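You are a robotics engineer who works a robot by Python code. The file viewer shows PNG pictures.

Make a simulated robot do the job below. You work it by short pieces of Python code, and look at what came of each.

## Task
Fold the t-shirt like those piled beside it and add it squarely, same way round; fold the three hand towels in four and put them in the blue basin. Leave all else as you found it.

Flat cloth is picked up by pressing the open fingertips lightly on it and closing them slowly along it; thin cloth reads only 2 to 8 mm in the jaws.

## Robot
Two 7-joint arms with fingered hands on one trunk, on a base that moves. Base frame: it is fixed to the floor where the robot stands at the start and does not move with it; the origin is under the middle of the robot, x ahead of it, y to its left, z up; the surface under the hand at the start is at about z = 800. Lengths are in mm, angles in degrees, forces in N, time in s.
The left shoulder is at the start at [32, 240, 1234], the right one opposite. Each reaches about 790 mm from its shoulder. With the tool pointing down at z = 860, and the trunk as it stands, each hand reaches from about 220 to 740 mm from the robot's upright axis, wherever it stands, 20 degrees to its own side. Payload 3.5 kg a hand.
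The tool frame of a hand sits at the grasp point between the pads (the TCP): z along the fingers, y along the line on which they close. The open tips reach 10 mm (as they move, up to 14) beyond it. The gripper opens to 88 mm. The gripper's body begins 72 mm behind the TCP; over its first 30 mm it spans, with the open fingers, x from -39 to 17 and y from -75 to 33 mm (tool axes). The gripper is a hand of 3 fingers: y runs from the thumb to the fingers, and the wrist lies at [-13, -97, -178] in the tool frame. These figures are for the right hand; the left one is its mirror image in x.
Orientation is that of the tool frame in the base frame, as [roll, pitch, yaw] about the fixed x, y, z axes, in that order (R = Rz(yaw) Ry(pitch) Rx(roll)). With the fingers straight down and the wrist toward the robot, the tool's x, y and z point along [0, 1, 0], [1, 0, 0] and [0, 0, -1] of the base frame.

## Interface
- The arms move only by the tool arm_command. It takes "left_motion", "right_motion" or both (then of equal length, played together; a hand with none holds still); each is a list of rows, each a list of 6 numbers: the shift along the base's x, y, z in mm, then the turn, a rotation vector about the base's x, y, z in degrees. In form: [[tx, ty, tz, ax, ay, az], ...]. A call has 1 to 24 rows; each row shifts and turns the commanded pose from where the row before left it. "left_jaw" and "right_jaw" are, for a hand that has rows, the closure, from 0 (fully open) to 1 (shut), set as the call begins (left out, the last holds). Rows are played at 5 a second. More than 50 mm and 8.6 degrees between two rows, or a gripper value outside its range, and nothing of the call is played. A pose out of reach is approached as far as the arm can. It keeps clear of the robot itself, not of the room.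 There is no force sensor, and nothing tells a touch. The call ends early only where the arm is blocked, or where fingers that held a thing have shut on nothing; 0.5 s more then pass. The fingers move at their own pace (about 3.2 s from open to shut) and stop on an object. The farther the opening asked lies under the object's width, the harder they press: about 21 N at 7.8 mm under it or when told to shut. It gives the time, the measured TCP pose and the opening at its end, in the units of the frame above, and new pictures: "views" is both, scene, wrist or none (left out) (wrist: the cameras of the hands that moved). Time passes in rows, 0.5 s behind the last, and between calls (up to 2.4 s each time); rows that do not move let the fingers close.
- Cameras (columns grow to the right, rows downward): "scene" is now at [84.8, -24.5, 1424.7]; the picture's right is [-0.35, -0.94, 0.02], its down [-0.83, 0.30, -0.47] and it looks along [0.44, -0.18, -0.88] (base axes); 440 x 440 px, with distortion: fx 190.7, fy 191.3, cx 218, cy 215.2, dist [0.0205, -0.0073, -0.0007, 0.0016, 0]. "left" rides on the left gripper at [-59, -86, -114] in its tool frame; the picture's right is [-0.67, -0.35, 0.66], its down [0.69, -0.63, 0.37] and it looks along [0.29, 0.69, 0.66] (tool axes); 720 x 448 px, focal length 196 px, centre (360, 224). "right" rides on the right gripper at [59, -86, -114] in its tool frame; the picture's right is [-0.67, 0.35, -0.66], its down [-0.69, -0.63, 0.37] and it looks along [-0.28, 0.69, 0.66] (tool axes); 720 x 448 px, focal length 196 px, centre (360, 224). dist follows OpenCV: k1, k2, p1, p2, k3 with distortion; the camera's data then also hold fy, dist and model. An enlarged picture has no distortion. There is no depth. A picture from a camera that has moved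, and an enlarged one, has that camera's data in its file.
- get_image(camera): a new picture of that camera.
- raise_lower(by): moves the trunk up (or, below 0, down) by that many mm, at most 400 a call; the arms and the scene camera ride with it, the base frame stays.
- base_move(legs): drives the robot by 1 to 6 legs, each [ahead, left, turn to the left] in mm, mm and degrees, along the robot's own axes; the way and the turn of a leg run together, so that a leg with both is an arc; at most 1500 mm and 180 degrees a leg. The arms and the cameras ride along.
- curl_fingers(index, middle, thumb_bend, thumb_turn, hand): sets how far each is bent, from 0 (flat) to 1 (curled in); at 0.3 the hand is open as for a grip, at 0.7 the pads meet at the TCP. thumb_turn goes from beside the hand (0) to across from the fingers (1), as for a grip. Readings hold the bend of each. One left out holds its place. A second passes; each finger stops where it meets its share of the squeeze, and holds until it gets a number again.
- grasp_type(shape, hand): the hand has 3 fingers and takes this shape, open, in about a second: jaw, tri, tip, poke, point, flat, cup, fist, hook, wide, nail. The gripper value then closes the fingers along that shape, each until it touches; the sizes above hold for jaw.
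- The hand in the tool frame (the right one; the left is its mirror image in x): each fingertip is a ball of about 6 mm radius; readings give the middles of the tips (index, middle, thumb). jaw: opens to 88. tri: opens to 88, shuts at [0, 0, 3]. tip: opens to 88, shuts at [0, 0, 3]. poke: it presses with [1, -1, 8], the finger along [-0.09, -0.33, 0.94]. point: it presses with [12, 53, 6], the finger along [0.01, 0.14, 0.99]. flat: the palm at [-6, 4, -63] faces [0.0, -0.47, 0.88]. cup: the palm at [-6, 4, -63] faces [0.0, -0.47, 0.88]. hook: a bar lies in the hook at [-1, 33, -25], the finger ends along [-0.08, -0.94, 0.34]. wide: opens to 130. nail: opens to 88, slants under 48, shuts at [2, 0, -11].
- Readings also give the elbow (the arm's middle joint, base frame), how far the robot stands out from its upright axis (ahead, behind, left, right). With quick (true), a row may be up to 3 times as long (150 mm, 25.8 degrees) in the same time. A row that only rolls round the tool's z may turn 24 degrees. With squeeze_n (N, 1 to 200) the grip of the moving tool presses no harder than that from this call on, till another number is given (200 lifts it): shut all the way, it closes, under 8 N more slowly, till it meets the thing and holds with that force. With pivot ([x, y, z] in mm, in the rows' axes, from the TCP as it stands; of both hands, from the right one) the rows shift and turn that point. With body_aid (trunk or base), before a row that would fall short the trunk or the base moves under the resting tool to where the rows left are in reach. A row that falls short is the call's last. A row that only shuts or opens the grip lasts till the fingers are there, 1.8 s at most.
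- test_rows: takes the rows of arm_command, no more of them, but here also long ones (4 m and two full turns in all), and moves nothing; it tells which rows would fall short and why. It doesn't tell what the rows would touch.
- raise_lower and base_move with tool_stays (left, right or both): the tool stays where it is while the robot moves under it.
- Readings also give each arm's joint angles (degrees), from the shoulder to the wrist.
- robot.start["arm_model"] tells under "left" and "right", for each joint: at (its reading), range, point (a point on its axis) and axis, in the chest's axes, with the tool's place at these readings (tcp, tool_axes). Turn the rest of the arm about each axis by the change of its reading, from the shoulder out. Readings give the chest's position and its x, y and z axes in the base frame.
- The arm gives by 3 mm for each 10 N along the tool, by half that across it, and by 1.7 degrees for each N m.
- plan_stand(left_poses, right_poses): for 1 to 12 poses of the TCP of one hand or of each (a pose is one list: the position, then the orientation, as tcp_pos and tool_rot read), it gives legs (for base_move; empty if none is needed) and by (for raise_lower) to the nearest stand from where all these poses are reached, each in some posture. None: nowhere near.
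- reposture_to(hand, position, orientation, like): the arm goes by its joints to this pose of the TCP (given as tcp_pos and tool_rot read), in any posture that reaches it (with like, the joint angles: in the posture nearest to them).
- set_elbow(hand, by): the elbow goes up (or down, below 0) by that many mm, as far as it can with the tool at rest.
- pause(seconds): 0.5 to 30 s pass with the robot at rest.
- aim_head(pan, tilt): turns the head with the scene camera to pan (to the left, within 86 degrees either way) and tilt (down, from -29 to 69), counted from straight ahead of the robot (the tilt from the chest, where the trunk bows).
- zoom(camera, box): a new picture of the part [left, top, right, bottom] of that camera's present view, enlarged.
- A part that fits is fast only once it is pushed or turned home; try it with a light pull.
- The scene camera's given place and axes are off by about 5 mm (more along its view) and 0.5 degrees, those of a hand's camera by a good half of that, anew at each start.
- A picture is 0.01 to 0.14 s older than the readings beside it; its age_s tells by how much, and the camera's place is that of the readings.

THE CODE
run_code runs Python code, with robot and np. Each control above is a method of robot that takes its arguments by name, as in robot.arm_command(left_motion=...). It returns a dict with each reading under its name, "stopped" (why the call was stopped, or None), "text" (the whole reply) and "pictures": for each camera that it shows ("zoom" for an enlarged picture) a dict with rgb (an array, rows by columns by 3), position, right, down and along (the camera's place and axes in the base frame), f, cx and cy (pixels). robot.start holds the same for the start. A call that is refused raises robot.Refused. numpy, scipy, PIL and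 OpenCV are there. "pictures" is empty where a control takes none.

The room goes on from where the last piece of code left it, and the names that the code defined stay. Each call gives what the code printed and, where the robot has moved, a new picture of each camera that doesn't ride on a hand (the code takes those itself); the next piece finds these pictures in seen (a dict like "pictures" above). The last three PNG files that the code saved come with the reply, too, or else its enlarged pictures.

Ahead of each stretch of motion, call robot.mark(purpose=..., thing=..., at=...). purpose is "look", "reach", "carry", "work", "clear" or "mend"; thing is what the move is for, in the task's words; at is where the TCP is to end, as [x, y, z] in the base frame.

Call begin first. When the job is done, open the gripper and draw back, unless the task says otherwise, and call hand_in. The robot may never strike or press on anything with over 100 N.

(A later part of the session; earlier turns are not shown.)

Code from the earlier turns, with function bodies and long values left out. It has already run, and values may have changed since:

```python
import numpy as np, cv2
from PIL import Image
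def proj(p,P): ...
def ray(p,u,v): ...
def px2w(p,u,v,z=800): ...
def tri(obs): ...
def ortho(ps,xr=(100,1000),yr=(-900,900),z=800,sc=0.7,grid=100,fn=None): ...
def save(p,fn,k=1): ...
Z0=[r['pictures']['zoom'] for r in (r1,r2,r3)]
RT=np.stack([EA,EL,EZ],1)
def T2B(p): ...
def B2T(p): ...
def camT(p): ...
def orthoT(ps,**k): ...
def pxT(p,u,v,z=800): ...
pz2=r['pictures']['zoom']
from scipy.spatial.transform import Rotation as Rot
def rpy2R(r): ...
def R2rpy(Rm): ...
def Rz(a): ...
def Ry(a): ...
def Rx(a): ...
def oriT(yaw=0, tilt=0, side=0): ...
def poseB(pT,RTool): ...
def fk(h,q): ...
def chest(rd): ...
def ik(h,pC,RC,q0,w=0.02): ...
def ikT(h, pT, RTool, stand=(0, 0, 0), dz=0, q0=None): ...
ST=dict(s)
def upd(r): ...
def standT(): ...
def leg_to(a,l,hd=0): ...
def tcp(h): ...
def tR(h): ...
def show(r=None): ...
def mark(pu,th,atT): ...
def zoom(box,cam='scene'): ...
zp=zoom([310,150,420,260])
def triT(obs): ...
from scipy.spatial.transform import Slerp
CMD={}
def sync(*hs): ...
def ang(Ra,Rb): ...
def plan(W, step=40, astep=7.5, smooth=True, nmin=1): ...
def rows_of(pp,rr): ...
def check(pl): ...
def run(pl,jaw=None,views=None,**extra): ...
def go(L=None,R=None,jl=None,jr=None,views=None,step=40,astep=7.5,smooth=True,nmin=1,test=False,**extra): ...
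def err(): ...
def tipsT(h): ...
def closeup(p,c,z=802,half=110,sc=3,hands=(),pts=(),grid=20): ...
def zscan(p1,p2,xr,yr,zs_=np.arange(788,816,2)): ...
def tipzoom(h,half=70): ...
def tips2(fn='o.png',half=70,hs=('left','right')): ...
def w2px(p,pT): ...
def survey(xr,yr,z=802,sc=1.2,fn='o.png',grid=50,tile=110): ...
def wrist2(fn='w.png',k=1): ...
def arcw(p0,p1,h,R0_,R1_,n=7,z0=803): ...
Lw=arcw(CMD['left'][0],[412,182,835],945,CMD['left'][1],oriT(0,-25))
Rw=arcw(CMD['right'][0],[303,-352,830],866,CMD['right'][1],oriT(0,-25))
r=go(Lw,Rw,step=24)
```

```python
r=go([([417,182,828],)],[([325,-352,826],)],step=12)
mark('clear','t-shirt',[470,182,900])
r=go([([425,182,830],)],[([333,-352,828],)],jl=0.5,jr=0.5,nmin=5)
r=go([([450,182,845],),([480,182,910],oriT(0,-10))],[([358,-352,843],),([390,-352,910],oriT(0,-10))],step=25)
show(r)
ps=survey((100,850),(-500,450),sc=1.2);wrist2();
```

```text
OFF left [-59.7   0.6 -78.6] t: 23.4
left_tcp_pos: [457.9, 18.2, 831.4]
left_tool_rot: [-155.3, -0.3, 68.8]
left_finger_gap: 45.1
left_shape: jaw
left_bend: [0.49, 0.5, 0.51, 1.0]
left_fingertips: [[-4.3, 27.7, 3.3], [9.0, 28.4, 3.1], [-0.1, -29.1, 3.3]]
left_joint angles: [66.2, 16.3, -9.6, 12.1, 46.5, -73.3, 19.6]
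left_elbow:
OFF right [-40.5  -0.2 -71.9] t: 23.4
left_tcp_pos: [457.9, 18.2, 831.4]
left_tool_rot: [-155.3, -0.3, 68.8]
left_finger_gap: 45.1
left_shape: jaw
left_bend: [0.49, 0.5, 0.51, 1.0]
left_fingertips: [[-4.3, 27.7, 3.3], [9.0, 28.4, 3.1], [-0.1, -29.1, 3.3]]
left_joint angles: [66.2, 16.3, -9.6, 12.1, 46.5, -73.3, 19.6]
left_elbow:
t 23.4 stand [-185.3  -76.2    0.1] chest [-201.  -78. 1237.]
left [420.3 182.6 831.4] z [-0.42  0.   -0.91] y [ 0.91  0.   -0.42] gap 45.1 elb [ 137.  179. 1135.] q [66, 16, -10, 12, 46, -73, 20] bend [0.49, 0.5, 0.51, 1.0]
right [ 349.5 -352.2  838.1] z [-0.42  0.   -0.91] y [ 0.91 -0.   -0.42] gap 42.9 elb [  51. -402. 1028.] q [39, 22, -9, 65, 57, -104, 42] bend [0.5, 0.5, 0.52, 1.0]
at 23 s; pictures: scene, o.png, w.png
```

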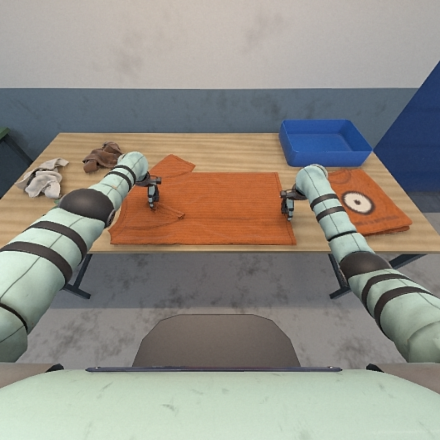

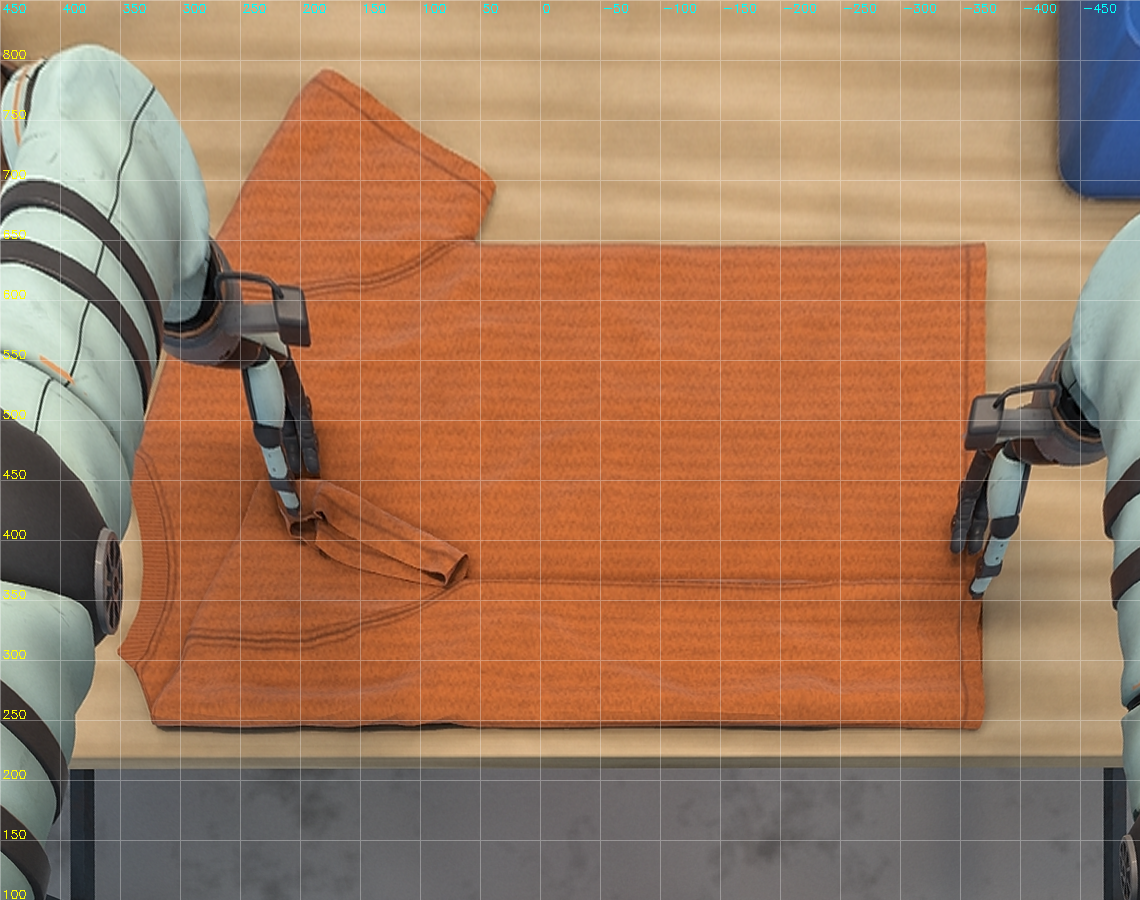

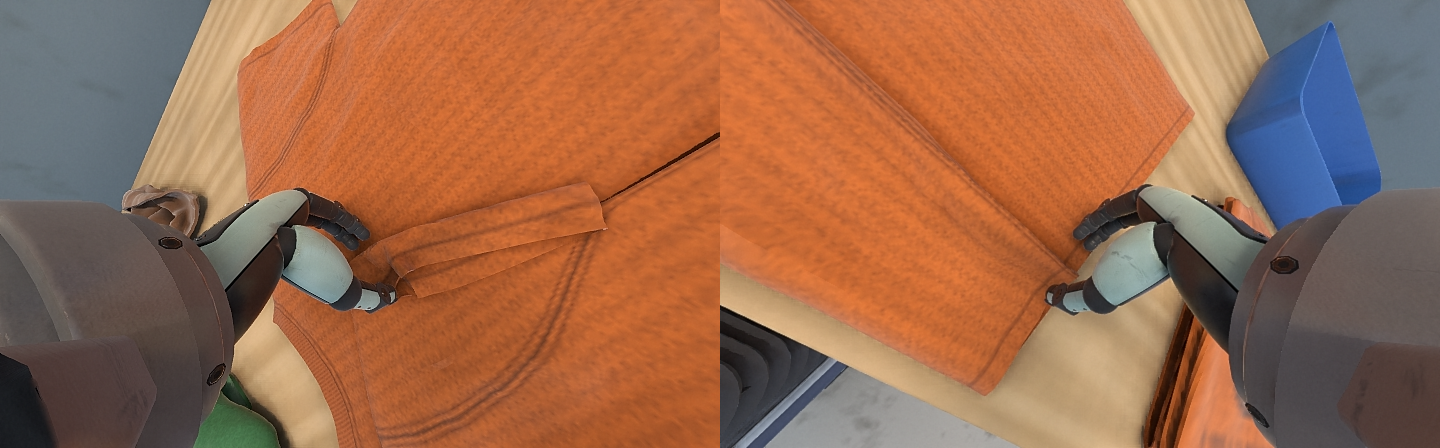

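```python
print(r['text'][-500:])
sync()
pl_=tipzoom('left',90);save(pl_,'l.png',1.5)
p=robot.get_image(camera='scene')['pictures']['scene'];u,v=w2px(p,[410,150,815]);zc=zoom([u-35,v-35,u+35,v+35]);save(zc,'p.png',2)
print(tipsT('left').round(1))
for dz in (-100,-150,-200):
  for yaw,tilt,side in [(0,0,0),(0,10,0),(-30,0,0),(-60,0,0),(-90,0,0),(30,0,0)]:
    best=None
    for a in range(650,800,5):
        q,e,er,pts=ikT('left',[a,180,810],oriT(yaw,tilt,side),dz=dz,stand=(0,-70,0))
        if e<1 and er<0.5 and q[3]>14: best=(a,q.round(),pts[3].round())
    print(dz,yaw,tilt,best)
```

```text
les: [39.2, 22.3, -9.2, 65.1, 57.1, -103.5, 42.4]
right_elbow: [-98.0, -393.0, 1028.0]
left joints allow a turn about the tool's z of: [0.0, -20.0]
right joints allow a turn about the tool's z of: [70.0, -50.0]
trunk travel left (down, up): [-310.0, 144.0]
robot x, y, heading: [-200.3, -4.0, -21.1]
stands out: [680.0, 250.0, 330.0, 390.0]
chest position: [-216.0, -0.4, 1237.2]
chest axes: [[0.9311, -0.3602, -0.0578], [0.3608, 0.9326, 0.0002], [0.0539, -0.021, 0.9983]]
head pan, tilt: [0.0, 50.1]
[[444.1 178.3 816.8]
 [444.8 191.6 816.8]
 [392.5 182.4 840.6]]
-100 0 0 (705, array([ 66.,  16.,  -3.,  25.,  34., -58.,  18.]), array([ 324.,  193., 1033.]))
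-100 0 10 (730, array([ 65.,  16.,  -6.,  22.,  30., -42.,  14.]), array([ 323.,  192., 1029.]))
-100 -30 0 (685, array([ 67.,  19.,   9.,  18.,  52., -65., -27.]), array([ 328.,  208., 1046.]))
-100 -60 0 None
-100 -90 0 None
-100 30 0 (700, array([ 69.,  13., -13.,  22.,  19., -66.,  65.]), array([ 328.,  169., 1041.]))
-150 0 0 (720, array([ 73.,  18.,  -3.,  19.,  36., -60.,  17.]), array([ 338.,  188., 1023.]))
-150 0 10 (745, array([ 71.,  18.,  -5.,  19.,  32., -46.,  14.]), array([ 334.,  189., 1011.]))
-150 -30 0 (695, array([ 70.,  20.,  10.,  22.,  52., -72., -21.]), array([ 333.,  209., 1012.]))
-150 -60 0 (650, array([ 69.,  21.,  19.,  23.,  64., -95., -45.]), array([ 330.,  220., 1011.]))
-150 -90 0 None
-150 30 0 (715, array([ 77.,  14., -14.,  14.,  23., -67.,  63.]), array([ 341.,  159., 1035.]))
-200 0 0 (725, array([ 75.,  19.,  -1.,  24.,  37., -69.,  21.]), array([341., 191., 987.]))
-200 0 10 (755, array([ 77.,  19.,  -4.,  17.,  34., -51.,  15.]), array([342., 187., 992.]))
-200 -30 0 (705, array([ 77.,  22.,  10.,  17.,  53., -74., -20.]), array([ 342.,  207., 1003.]))
-200 -60 0 (660, array([ 76.,  23.,  19.,  17.,  64., -97., -43.]), array([ 339.,  220., 1001.]))
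-200 -90 0 None
-200 30 0 (720, array([ 78.,  16., -10.,  21.,  24., -76.,  63.]), array([343., 166., 995.]))
at 23 s; pictures: l.png, p.png
```

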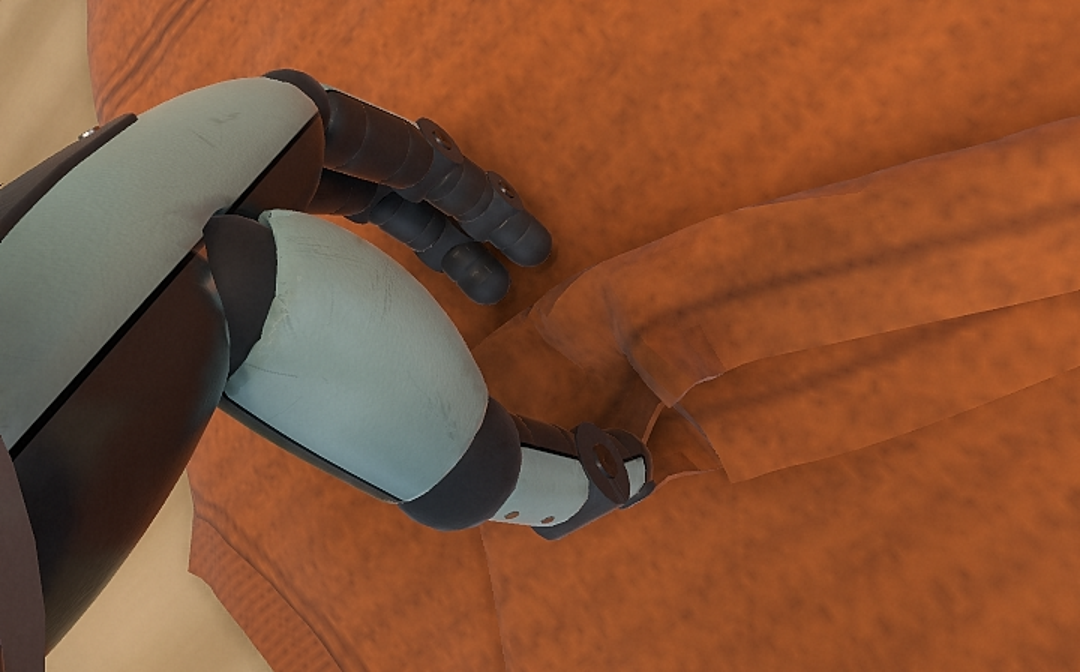

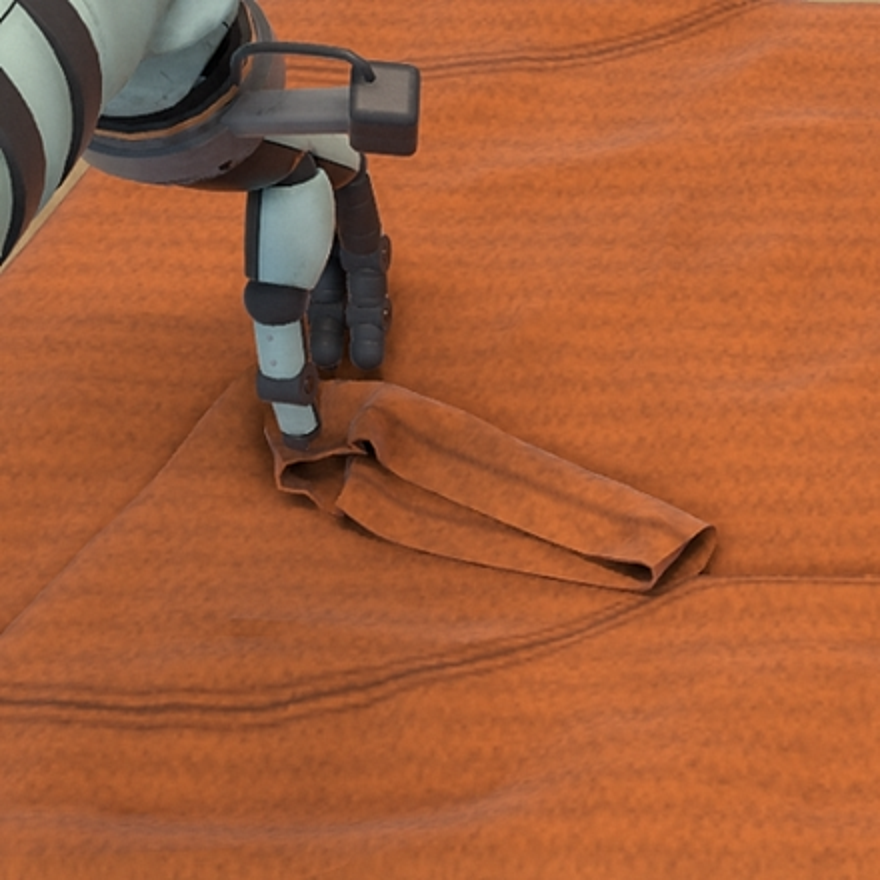

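```python
def reachrep(stand,dz,items):
    for h,p,Rm in items:
        q,e,er,pts=ikT(h,p,Rm,stand=stand,dz=dz,q0=np.array(ST[h+'_joint angles']))
        print('  ',h,np.round(p),'e',round(e,1),round(er,1),'q',q.round().astype(int),'elb',pts[3].round(),'wr',pts[5].round())
items=[('left',[757,178,809],oriT(0)),('right',[622,-352,809],oriT(0)),('left',[320,178,830],oriT(0,25)),('right',[440,-352,828],oriT(0,25)),('left',[385,150,826],oriT(0,12))]
for stand,dz in [((5,-80,-16),-60),((5,-80,-16),-100),((5,-60,-16),-100)]:
    print(stand,dz);reachrep(stand,dz,items)
```

```text
(5, -80, -16) -60
   left [757 178 809] e 0.0 0.0 q [ 54  33  -6  27  44 -53  17] elb [ 380.  187. 1050.] wr [660. 191. 987.]
   right [ 622 -352  809] e 0.0 0.0 q [ 62   8 -22  33  42 -56  20] elb [ 242. -369. 1039.] wr [ 525. -365.  987.]
   left [320 178 830] e 0.0 0.0 q [-49  -3   7 142  24 -36   3] elb [-129.  171.  965.] wr [157. 191. 950.]
   right [ 440 -352  828] e 0.0 0.0 q [ 10  19 -20 109  20 -54  32] elb [   1. -418.  891.] wr [ 277. -365.  948.]
   left [385 150 826] e 0.0 0.0 q [-25   1   8 140  24 -75  26] elb [-21. 184. 896.] wr [253. 163. 980.]
(5, -80, -16) -100
   left [757 178 809] e 0.0 0.0 q [ 52  35  -2  39  44 -64  24] elb [ 373.  201. 1003.] wr [660. 191. 987.]
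   right [ 622 -352  809] e 0.0 0.0 q [ 61  10 -20  43  43 -66  25] elb [ 238. -381.  996.] wr [ 525. -365.  987.]
   left [320 178 830] e 30.2 2.7 q [-50  18   1 142  -5 -33  44] elb [-115.  278.  951.] wr [160. 202. 915.]
   right [ 440 -352  828] e 0.0 0.0 q [ 12  20 -19 115  25 -64  34] elb [  12. -424.  855.] wr [ 277. -365.  948.]
   left [385 150 826] e 18.7 0.5 q [-22  27   0 142  26 -83  56] elb [ 28. 304. 883.] wr [266. 166. 966.]
(5, -60, -16) -100
   left [757 178 809] e 0.0 0.0 q [ 52  33  -3  40  42 -65  26] elb [ 374.  212. 1001.] wr [660. 191. 987.]
   right [ 622 -352  809] e 0.0 0.0 q [ 61  11 -19  41  44 -65  22] elb [ 238. -368.  999.] wr [ 525. -365.  987.]
   left [320 178 830] e 33.4 3.0 q [-49   4   0 142   6 -32  22] elb [-126.  227.  928.] wr [160. 198. 910.]
   right [ 440 -352  828] e 0.0 0.0 q [ 11  21 -16 114  28 -62  31] elb [   9. -410.  857.] wr [ 277. -365.  948.]
   left [385 150 826] e 20.0 0.2 q [-20  14   0 142  23 -86  47] elb [ 20. 262. 856.] wr [267. 164. 965.]
at 23 s; pictures: none, as the robot has not moved
```

```python
def pre(pT,Rm,stand,dz=0):
    c=standT();Rr=Rz(c[2]-stand[2])
    p=Rr@(np.array(pT,float)-[stand[0],stand[1],0])+[c[0],c[1],-dz]
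    return p,Rr@Rm
def drive(a,l,hd,**k):
    r=upd(robot.base_move(legs=[leg_to(a,l,hd)],**k));sync()
    if r.get('stopped'): print('STOPPED',r['stopped'])
    return r
def trunk(by,**k):
    r=upd(robot.raise_lower(by=float(by),**k));sync()
    if r.get('stopped'): print('STOPPED',r['stopped'])
    return r
NS=(0,-80,-16)
pl_,Rl_=pre([750,178,860],oriT(0),NS,-50);pr_,Rr_=pre([620,-352,860],oriT(0),NS,-50);print(pl_,pr_)
Lw=[([395,168,850],oriT(0,-8)),([380,152,832],oriT(0,10)),([392,150,827],oriT(0,14)),([480,135,829],oriT(0,20)),([500,150,870],oriT(0,20)),(pl_,Rl_)]
Rw=[([365,-352,860],oriT(0,-15)),([380,-340,885],oriT(0,-10)),([385,-335,890],oriT(0,-8)),([420,-280,905],oriT(4,-4)),([440,-240,910],oriT(8,0)),(pr_,Rr_)]
pl=go(Lw,Rw,step=[20,15,15,18,30,45],test=True)
```

```text
[463.73922596 379.70431516 910.        ] [ 485.81470217 -165.55954148  910.        ]
every row is in reach
left fingertips at the last pose, as now bent (base frame): [[596.0, 179.0, 906.0], [598.0, 193.0, 907.0], [540.0, 189.0, 907.0]]
right fingertips at the last pose, as now bent (base frame): [[421.0, -327.0, 907.0], [420.0, -341.0, 907.0], [364.0, -327.0, 908.0]]
at 23 s; pictures: scene
```

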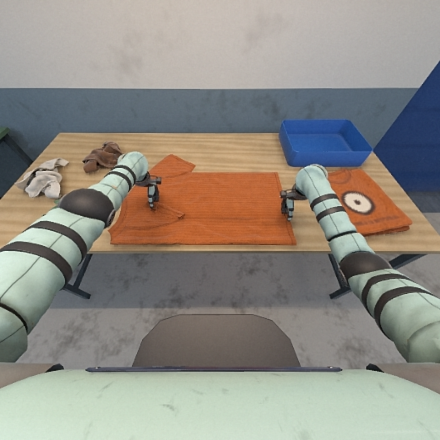

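```python
mark('work','t-shirt',pl_)
r=run(pl);show(r);err()
ps=survey((150,850),(-450,450),sc=1.2);
```

```text
t 29.5 stand [-185.3  -76.2    0.1] chest [-201.  -78. 1237.]
left [462.7 380.3 910. ] z [-0. -0. -1.] y [ 0.96  0.28 -0.01] gap 45.1 elb [  86.  299. 1108.] q [52, 37, -7, 39, 48, -64, 25] bend [0.49, 0.5, 0.51, 1.0]
right [ 485.8 -165.7  909.4] z [ 0. -0. -1.] y [ 0.96  0.28 -0.  ] gap 42.9 elb [ 123. -298. 1103.] q [62, 9, -20, 40, 42, -64, 24] bend [0.5, 0.5, 0.52, 1.0]
left meas-cmd [-1.   0.6  0. ] ang 0.3 gap 45.1 tips [[-4.3, 27.7, 3.3], [9.0, 28.4, 3.1], [-0.1, -29.1, 3.3]]
right meas-cmd [-0.  -0.2 -0.6] ang 0.2 gap 42.9 tips [[5.8, 27.7, 2.6], [-8.8, 28.5, 3.2], [-0.1, -28.8, 1.3]]
at 30 s; pictures: scene, o.png
```

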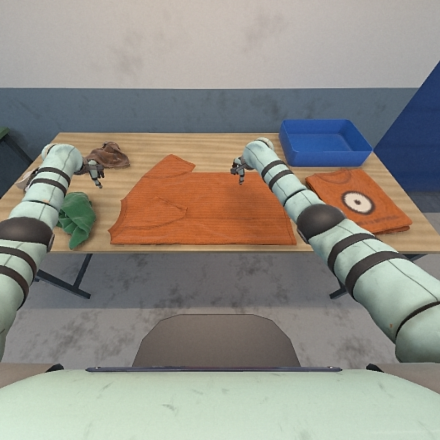

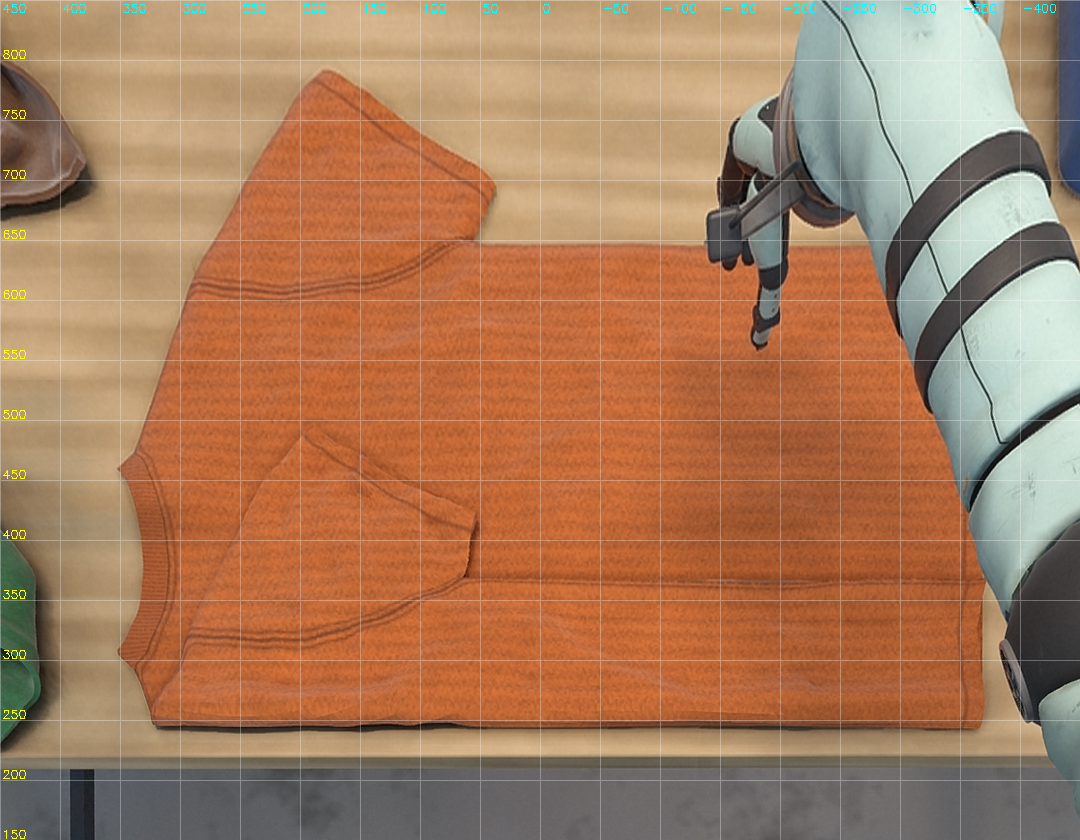

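```python
mark('reach','t-shirt',[755,178,812])
r=drive(*NS);r=trunk(-50);show(r)
G={h:robot.get_image(camera=h)['pictures'][h] for h in('left','right')}
def closeup(p,c,z=802,half=110,sc=3,hands=(),pts=(),grid=20):
    xr=(c[0]-half,c[0]+half);yr=(c[1]-half,c[1]+half)
    orthoT(p,xr=xr,yr=yr,z=z,sc=sc,grid=grid,fn='/tmp/_t.bmp');im=np.array(Image.open('/tmp/_t.bmp'))
    q=[t for h in hands for t in tipsT(h)]+list(pts)
    for t in q: cv2.circle(im,(int((yr[1]-t[1])*sc),int((xr[1]-t[0])*sc)),int(6*sc),(0,255,0),1)
    return im
def close2(z=802,half=110,fn='c.png',hs=('left','right')):
    G={h:robot.get_image(camera=h)['pictures'][h] for h in hs}
    Image.fromarray(np.hstack([closeup(G[h],tcp(h),z=z,half=half,sc=330/half,hands=[h]) for h in hs])).save(fn);return G
G=close2()
```

```text
t 32.9 stand [ -5.5 -84.4 -15.5] chest [  -7.  -82. 1186.]
left [744.2 180.8 861.7] z [-0. -0. -1.] y [ 1.    0.01 -0.  ] gap 45.1 elb [ 359.  205. 1031.] q [49, 35, 4, 48, 43, -71, 25] bend [0.49, 0.5, 0.51, 1.0]
right [ 617.1 -349.6  861.2] z [-0. -0. -1.] y [ 1.    0.01 -0.  ] gap 42.9 elb [ 232. -371. 1024.] q [59, 6, -8, 49, 35, -73, 23] bend [0.5, 0.5, 0.52, 1.0]
at 33 s; pictures: scene, c.png
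```

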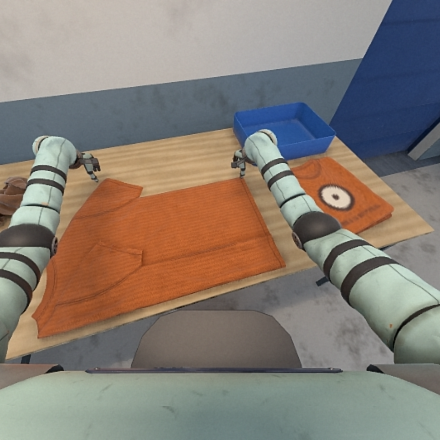

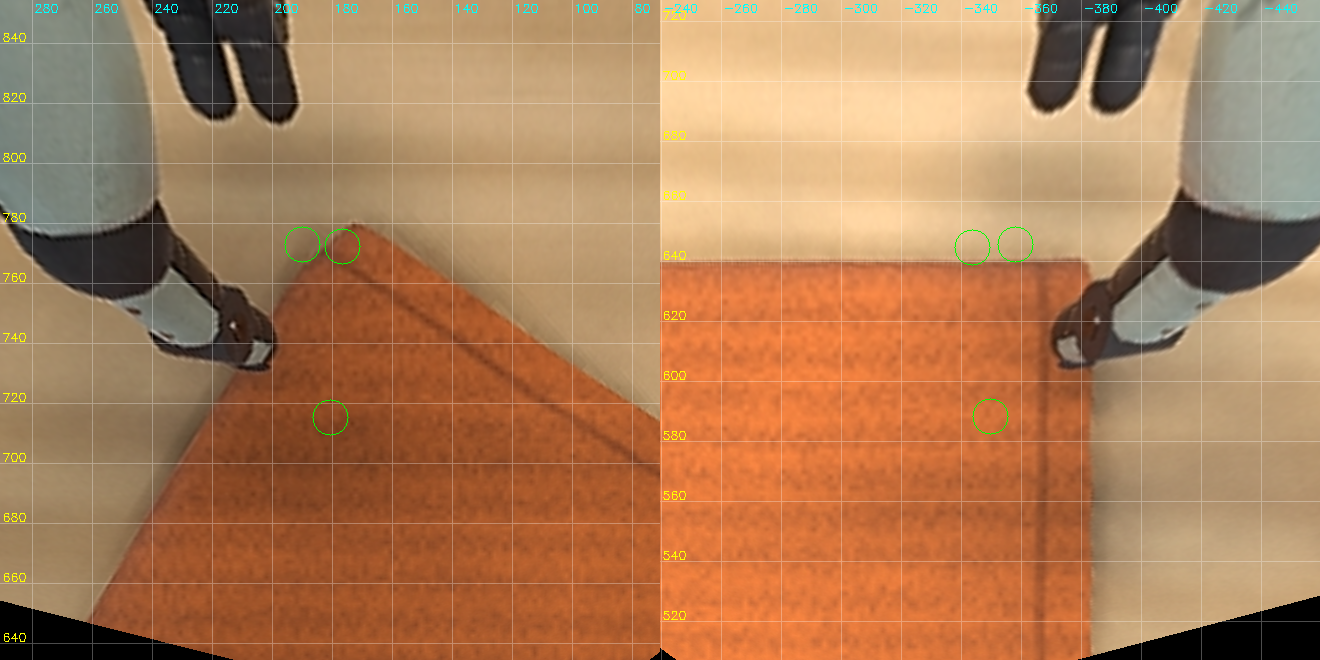

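```python
r=go([([747.5,168,825],oriT(0)),([747.5,168,809],)],[([614.5,-358,825],oriT(0)),([614.5,-358,809],)],jl=0.62,jr=0.62,step=[20,8]);err()
r=go([([731.5,168,809],)],[([598.5,-358,809],)],jl=1,jr=1,nmin=6);err()
tips2('t.png')
```

```text
left meas-cmd [-0.4 -0.4  1.8] ang 0.3 gap 32.9 tips [[-5.0, 20.8, 3.0], [9.9, 21.5, 2.6], [0.0, -22.2, 1.4]]
right meas-cmd [ 0.7 -0.7  2.5] ang 0.3 gap 33.7 tips [[5.1, 22.3, 2.4], [-8.7, 22.7, 3.9], [0.1, -21.7, 1.9]]
left meas-cmd [ 0.4 -0.7  3.1] ang 0.3 gap 0.0 tips [[-5.4, 4.8, 4.2], [9.9, 2.7, 4.6], [0.6, -6.9, 4.4]]
right meas-cmd [1.  0.5 3.4] ang 0.5 gap 0.0 tips [[4.8, 6.4, 4.2], [-9.2, 5.8, 3.5], [0.0, -7.5, 3.5]]
at 36 s; pictures: scene, t.png
```

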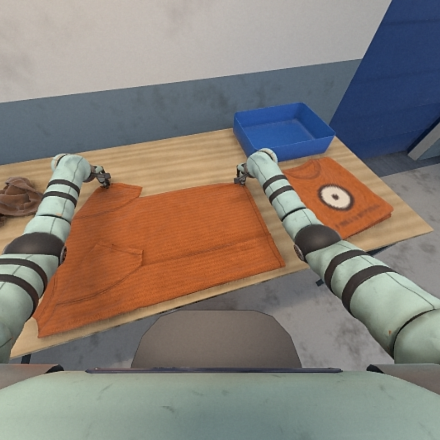

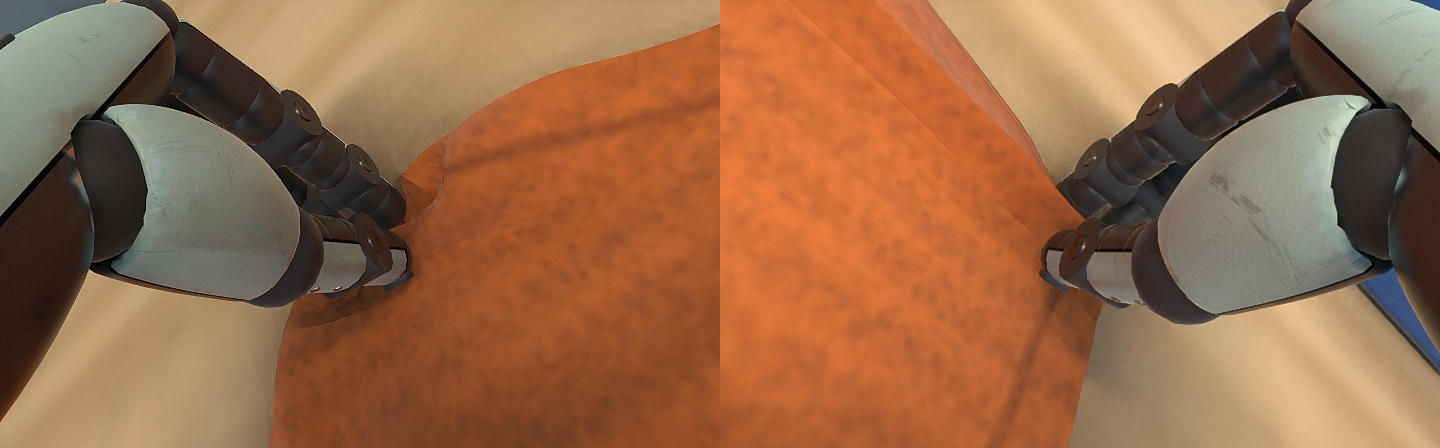

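```python
Lw=arcw(CMD['left'][0],[312,172,832],965,CMD['left'][1],oriT(0,25),n=8)
Rw=arcw(CMD['right'][0],[424,-358,828],866,CMD['right'][1],oriT(0,25),n=8)
go(Lw,Rw,test=True)
mark('work','t-shirt',[312,172,832])
r=go(Lw[:2],Rw[:2],step=20);err();wrist2();
```

```text
left hand would fall short: row 10, 11, 12, 13 (row 10: joint 4 at its end (1 is at the shoulder); short by 37.0 mm and 2.0 degrees; another posture of the arm reaches the last pose; with body_aid the robot looks for a place from which the rows are in reach)
left fingertips at the last pose, as now bent (base frame): [[357.0, 41.0, 829.0], [360.0, 55.0, 829.0], [349.0, 50.0, 824.0]]
right fingertips at the last pose, as now bent (base frame): [[274.0, -484.0, 826.0], [269.0, -498.0, 826.0], [261.0, -486.0, 821.0]]
left meas-cmd [-1.2  0.6 -0.6] ang 0.4 gap 0.0 tips [[-5.6, -2.2, 1.9], [9.6, 0.9, 4.5], [1.2, 0.8, 1.6]]
right meas-cmd [-0.1 -0.4 -0.6] ang 0.2 gap 0.0 tips [[6.3, 4.5, 3.5], [-4.9, 3.5, 4.0], [0.9, -7.3, 3.3]]
at 38 s; pictures: scene, w.png
```

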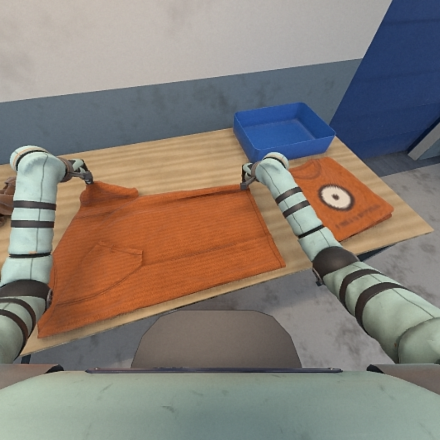

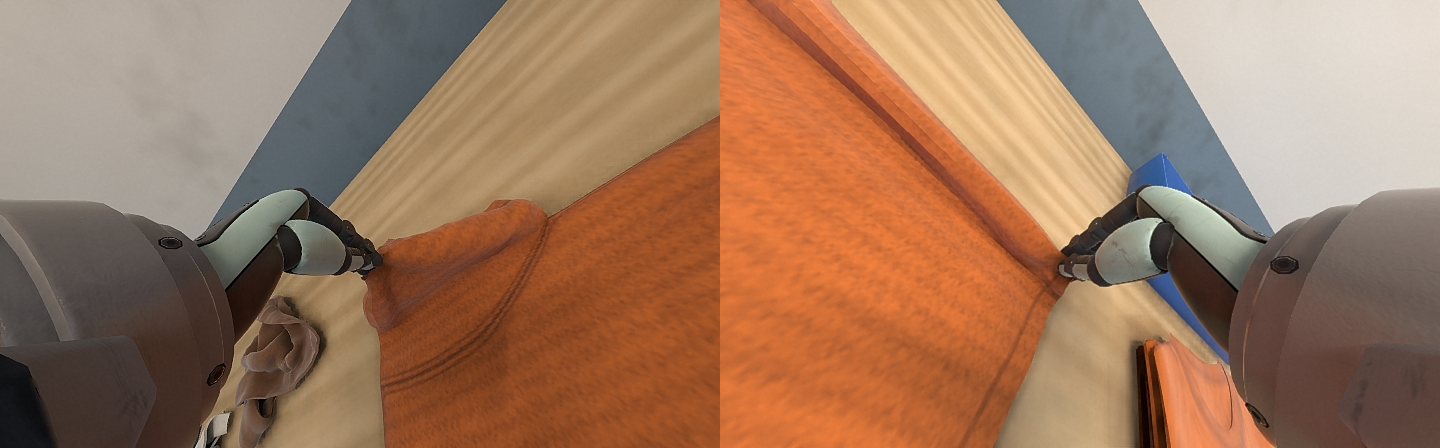

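```python
def DZ(): return ST['chest position'][2]-1236.5
for dz in (DZ(),0,30):
    print(dz);reachrep(standT(),dz,[('left',w[0],w[1]) for w in Lw[1:]]+[('right',w[0],w[1]) for w in Rw[1:2]])
```

```text
-50.59999999999991
   left [648. 169. 917.] e 0.0 0.0 q [ 28  32   9  91  46 -92  42] elb [276. 243. 968.] wr [ 533.  182. 1083.]
   left [588. 169. 951.] e 0.0 0.0 q [  20   31   12  110   50 -103   49] elb [239. 257. 948.] wr [ 463.  182. 1111.]
   left [522. 170. 965.] e 0.0 0.0 q [  10   29   15  127   53 -109   54] elb [190. 267. 928.] wr [ 389.  183. 1118.]
   left [455. 171. 957.] e 0.0 0.0 q [  -2   24   16  141   49 -106   53] elb [118. 270. 911.] wr [ 314.  183. 1102.]
   left [395. 171. 928.] e 32.5 1.7 q [-23  60   0 142  27 -72  82] elb [  77.  411. 1043.] wr [ 272.  200. 1048.]
   left [346. 172. 884.] e 28.8 1.8 q [-38  30   0 142   6 -52  56] elb [-57. 324. 980.] wr [201. 196. 985.]
   left [312. 172. 832.] e 0.0 0.0 q [-49   7   1 140   6 -34  25] elb [-135.  217.  979.] wr [149. 185. 952.]
   right [ 564. -358.  847.] e 0.0 0.0 q [ 43  12 -17  71  37 -71  30] elb [ 166. -404.  973.] wr [ 448. -371. 1014.]
0
   left [648. 169. 917.] e 0.0 0.0 q [ 25  31   6  86  41 -81  39] elb [ 262.  242. 1007.] wr [ 533.  182. 1083.]
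   left [588. 169. 951.] e 0.0 0.0 q [ 16  29  10 107  43 -91  45] elb [216. 258. 986.] wr [ 463.  182. 1111.]
   left [522. 170. 965.] e 0.0 0.0 q [  5  27  12 124  43 -96  48] elb [158. 266. 968.] wr [ 389.  183. 1118.]
   left [455. 171. 957.] e 0.0 0.0 q [ -9  23  12 136  38 -90  46] elb [ 80. 269. 959.] wr [ 314.  183. 1102.]
   left [395. 171. 928.] e 1.0 0.0 q [-26  32   2 142  21 -71  57] elb [   4.  326. 1005.] wr [ 247.  184. 1065.]
   left [346. 172. 884.] e 0.0 0.0 q [-40  13   2 139  10 -47  33] elb [ -91.  244. 1003.] wr [ 190.  184. 1013.]
   left [312. 172. 832.] e 0.0 0.0 q [-47   4   1 130   5 -24  18] elb [-130.  201. 1020.] wr [149. 185. 952.]
   right [ 564. -358.  847.] e 0.0 0.0 q [ 42  11 -20  62  33 -60  26] elb [ 162. -399. 1019.] wr [ 448. -371. 1014.]
30
   left [648. 169. 917.] e 0.0 0.0 q [ 24  30   5  83  38 -75  37] elb [ 256.  240. 1032.] wr [ 533.  182. 1083.]
   left [588. 169. 951.] e 0.0 0.0 q [ 13  29   8 104  40 -85  43] elb [ 205.  257. 1010.] wr [ 463.  182. 1111.]
   left [522. 170. 965.] e 0.0 0.0 q [  2  26  10 121  39 -88  45] elb [143. 267. 994.] wr [ 389.  183. 1118.]
   left [455. 171. 957.] e 0.0 0.0 q [-12  22   9 133  32 -81  44] elb [ 64. 270. 990.] wr [ 314.  183. 1102.]
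   left [395. 171. 928.] e 0.0 0.0 q [-27  18   5 137  20 -64  39] elb [ -23.  264. 1006.] wr [ 246.  184. 1066.]
   left [346. 172. 884.] e 0.0 0.0 q [-39  11   2 134   7 -41  31] elb [ -92.  234. 1030.] wr [ 190.  184. 1013.]
   left [312. 172. 832.] e 0.0 0.0 q [-45   2   2 123   5 -18  14] elb [-124.  193. 1042.] wr [149. 185. 952.]
   right [ 564. -358.  847.] e 0.0 0.0 q [ 42  11 -21  56  31 -53  24] elb [ 164. -394. 1049.] wr [ 448. -371. 1014.]
at 38 s; pictures: none, as the robot has not moved
```

```python
gr=robot.get_image(camera='right')['pictures']['right']
u,v=w2px(gr,[570,-560,820]);print(u,v)
z1=zoom([390,320,594,447],'right');save(z1,'p.png',1.8)
p=robot.get_image(camera='scene')['pictures']['scene'];u,v=w2px(p,[450,-640,830]);z2=zoom([u-62,v-62,u+62,v+62]);save(z2,'p2.png',2)
```

```text
456.4723083644505 372.8796390098935
at 41 s; pictures: p.png, p2.png
```

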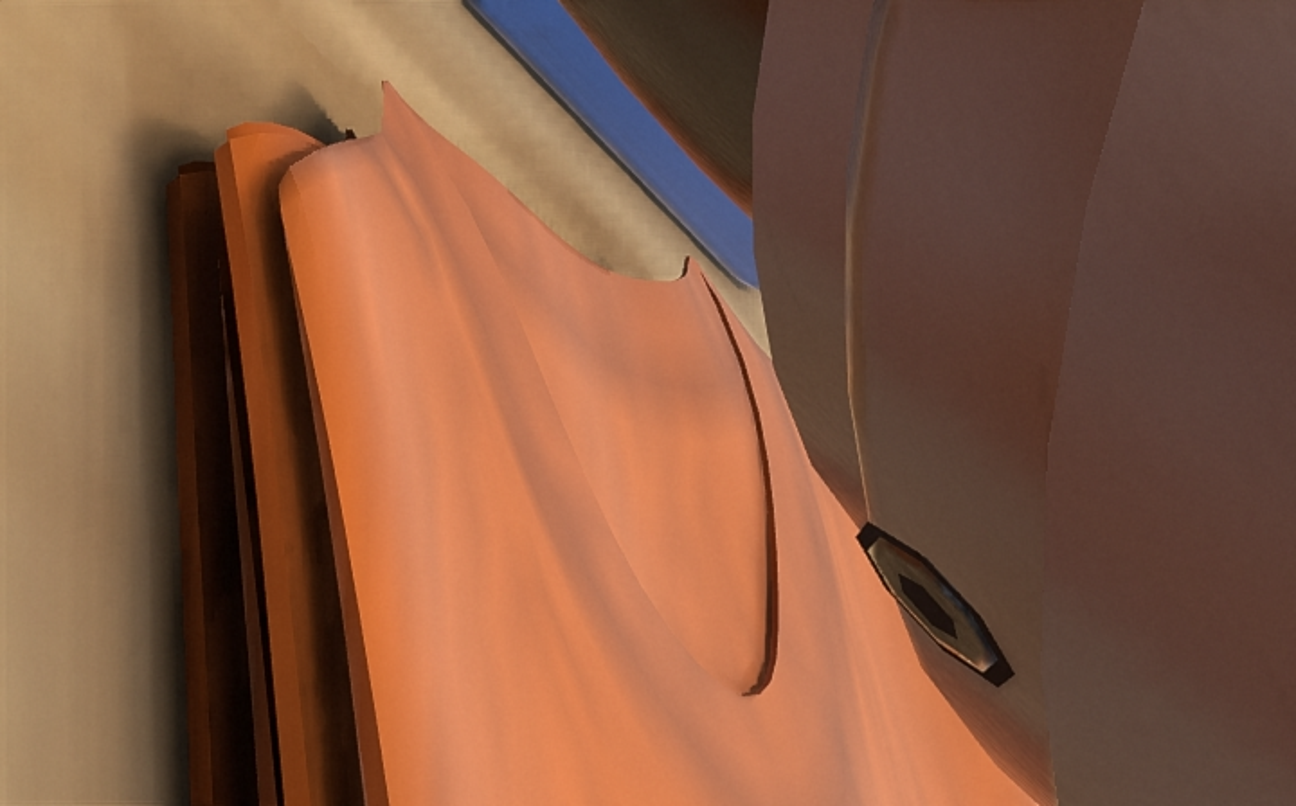

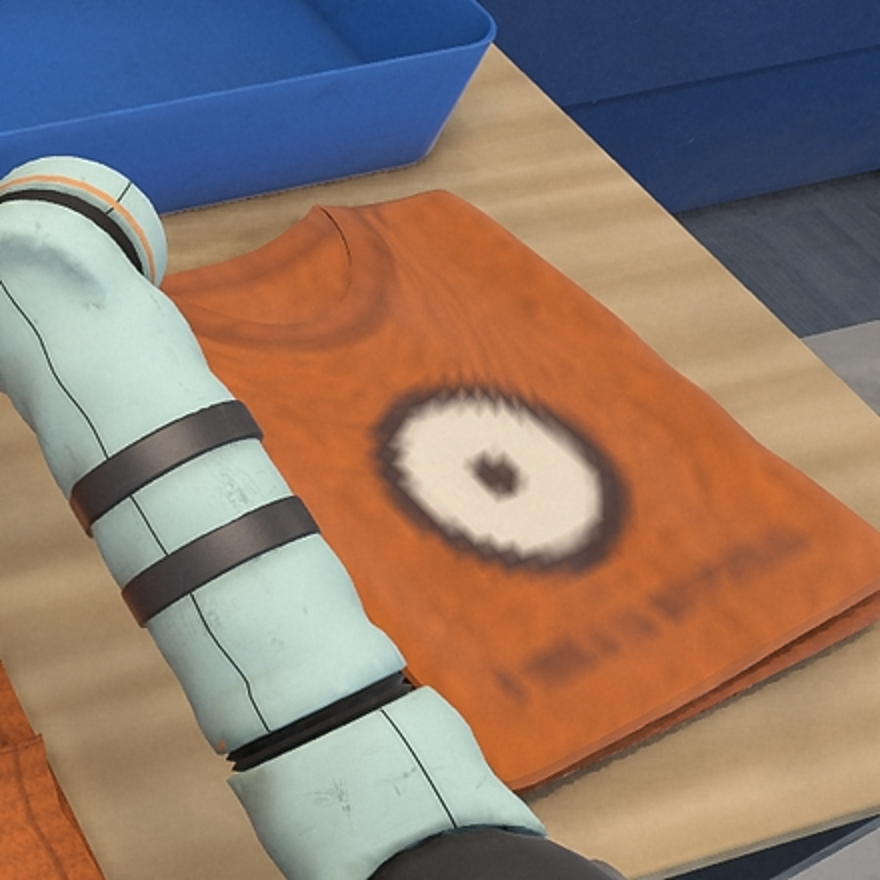

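```python
pz=dict(pz2);
print('R tip',triT([(z1,689/1.8,257/1.8),(z2,317/2,206/2),(pz2,240/2,100/2),(zp,273/2,149/2)]))
print('L tip',triT([(z1,385/1.8,81/1.8),(Z0[2],192,232)]))
print('L shoulder',triT([(z1,290/1.8,170/1.8),(Z0[2],169,249)]))
print('L shoulder lower',triT([(z1,222/1.8,138/1.8),(Z0[2],163,252)]))
print('dot',triT([(pz2,435/2,598/2),(zp,381/2,415/2),(z2,497/2,474/2)]))
print('R sh',triT([(pz2,472/2,122/2),(zp,412/2,154/2),(z2,445/2,190/2)]))
for nm,u,v in [('nearL',300,680),('nearR',812,585),('nearL low',272,700),('nearR low',790,628)]:
    print(nm,[pxT(zp,u/2,v/2,z).round() for z in(812,830)])
```

```text
R tip (array([ 633.3, -670.2,  832.4]), [array([-0.7, -7.1]), array([-0.3,  1.5]), array([6.6, 1.6]), array([-2.1, -0.3])])
L tip (array([ 593.4, -516.2,  840.2]), [array([ 2.3, -6.7]), array([0.2, 1.5])])
L shoulder (array([ 551.1, -462. ,  854.1]), [array([ 3.4, -5.9]), array([-0.1,  1.2])])
L shoulder lower (array([ 554.4, -460.3,  844.4]), [array([ 1.8, -2.8]), array([-0.1,  0.6])])
dot (array([ 423.9, -647. ,  834. ]), [array([ 3. , -0.8]), array([0.8, 0.2]), array([-2.2,  0.8])])
R sh (array([ 629.1, -754.3,  830.8]), [array([ 3.3, -1.1]), array([0. , 0.7]), array([-1.6,  0.3])])
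nearL [array([ 280., -559.,  812.]), array([ 269., -546.,  830.])]
nearR [array([ 334., -831.,  812.]), array([ 322., -809.,  830.])]
nearL low [array([ 269., -542.,  812.]), array([ 259., -529.,  830.])]
nearR low [array([ 309., -805.,  812.]), array([ 298., -784.,  830.])]
at 41 s; pictures: none, as the robot has not moved
```

```python
r=trunk(80,tool_stays='both');show(r)
pl=go(Lw[2:],Rw[2:],step=24,test=True)
```

```text
t 42.5 stand [ -5.7 -84.4 -15.5] chest [ -26.  -76. 1268.]
left [647.8 168.8 914.7] z [ 0.11  0.   -0.99] y [ 0.99 -0.    0.11] gap 0.0 elb [ 253.  239. 1036.] q [24, 30, 4, 80, 37, -73, 36] bend [0.72, 0.7, 0.7, 1.0]
right [ 564.1 -357.5  845.8] z [ 0.11 -0.   -0.99] y [ 0.99 -0.    0.11] gap 0.0 elb [ 164. -389. 1059.] q [43, 10, -22, 51, 31, -50, 22] bend [0.68, 0.71, 0.7, 1.0]
every row is in reach
left fingertips at the last pose, as now bent (base frame): [[350.0, 44.0, 830.0], [361.0, 55.0, 830.0], [356.0, 49.0, 832.0]]
right fingertips at the last pose, as now bent (base frame): [[272.0, -484.0, 827.0], [267.0, -495.0, 826.0], [261.0, -485.0, 823.0]]
at 43 s; pictures: scene
```

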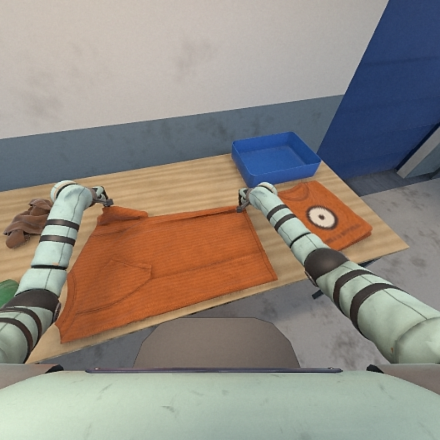

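```python
r=run(pl);show(r);err()
ps=survey((150,700),(-450,450),sc=1.4,z=806);wrist2();
```

```text
t 47.0 stand [ -5.6 -84.5 -15.5] chest [ -27.  -76. 1267.]
left [312.2 172.3 833.5] z [ 0.42 -0.   -0.91] y [0.91 0.01 0.42] gap 0.0 elb [-122.  217. 1042.] q [-45, 7, -1, 123, -10, -20, 32] bend [0.72, 0.7, 0.7, 1.0]
right [ 423.7 -359.4  828.5] z [ 0.42  0.   -0.91] y [ 0.91 -0.    0.42] gap 0.0 elb [ -22. -408.  977.] q [7, 17, -23, 92, 10, -34, 27] bend [0.68, 0.71, 0.7, 1.0]
left meas-cmd [0.2 0.3 1.5] ang 0.4 gap 0.0 tips [[-5.3, -3.0, 0.7], [10.2, 3.1, 5.1], [2.4, 1.6, 2.1]]
right meas-cmd [-0.3 -1.4  0.5] ang 0.4 gap 0.0 tips [[6.3, 4.5, 3.5], [-6.0, 1.8, 3.8], [0.8, -7.0, 4.2]]
at 47 s; pictures: scene, o.png, w.png
```

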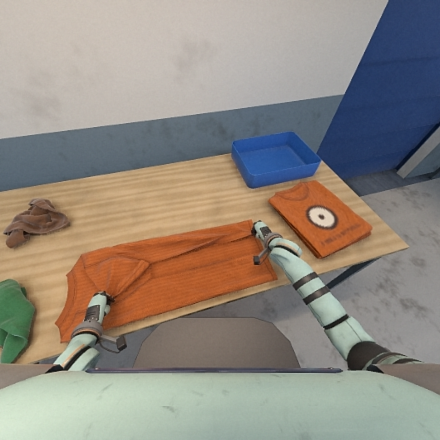

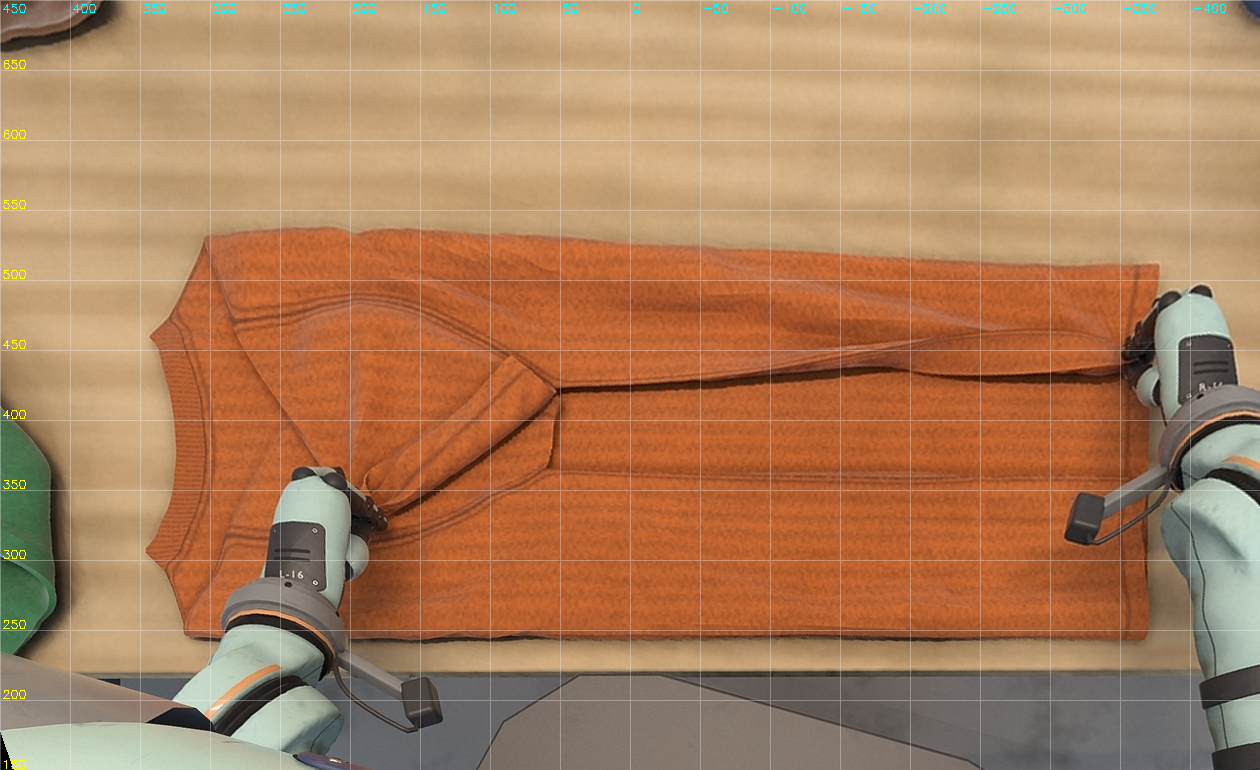

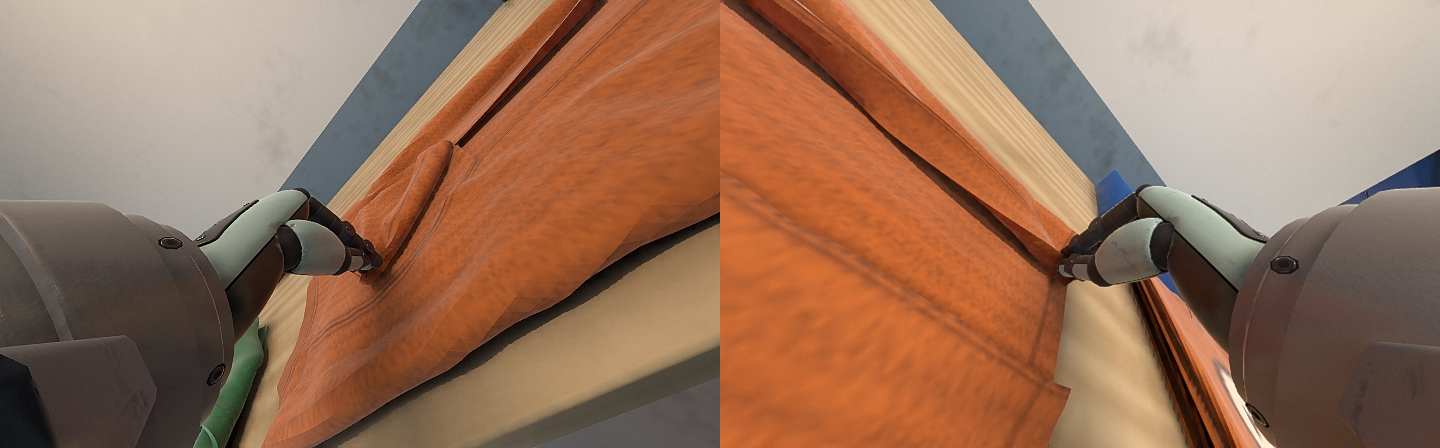

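```python
r=go([([288,174,830],)],[([423,-352,826],)],step=10)
mark('clear','t-shirt',[280,174,836])
r=go([([280,174,836],)],[([412,-352,832],)],jl=0.5,jr=0.5,nmin=6);show(r)
ps=survey((150,700),(-450,450),sc=1.4,z=806);wrist2();
```

```text
t 49.9 stand [ -5.6 -84.5 -15.5] chest [ -28.  -76. 1267.]
left [280.3 173.9 837.2] z [ 0.42 -0.   -0.91] y [0.91 0.01 0.42] gap 44.0 elb [-149.  209. 1064.] q [-51, 6, -2, 125, -12, -15, 31] bend [0.49, 0.5, 0.5, 1.0]
right [ 411.5 -352.8  832.8] z [ 0.42  0.   -0.91] y [ 0.91 -0.    0.42] gap 43.7 elb [ -35. -403.  975.] q [5, 17, -23, 96, 10, -36, 27] bend [0.5, 0.5, 0.5, 1.0]
at 50 s; pictures: scene, o.png, w.png
```

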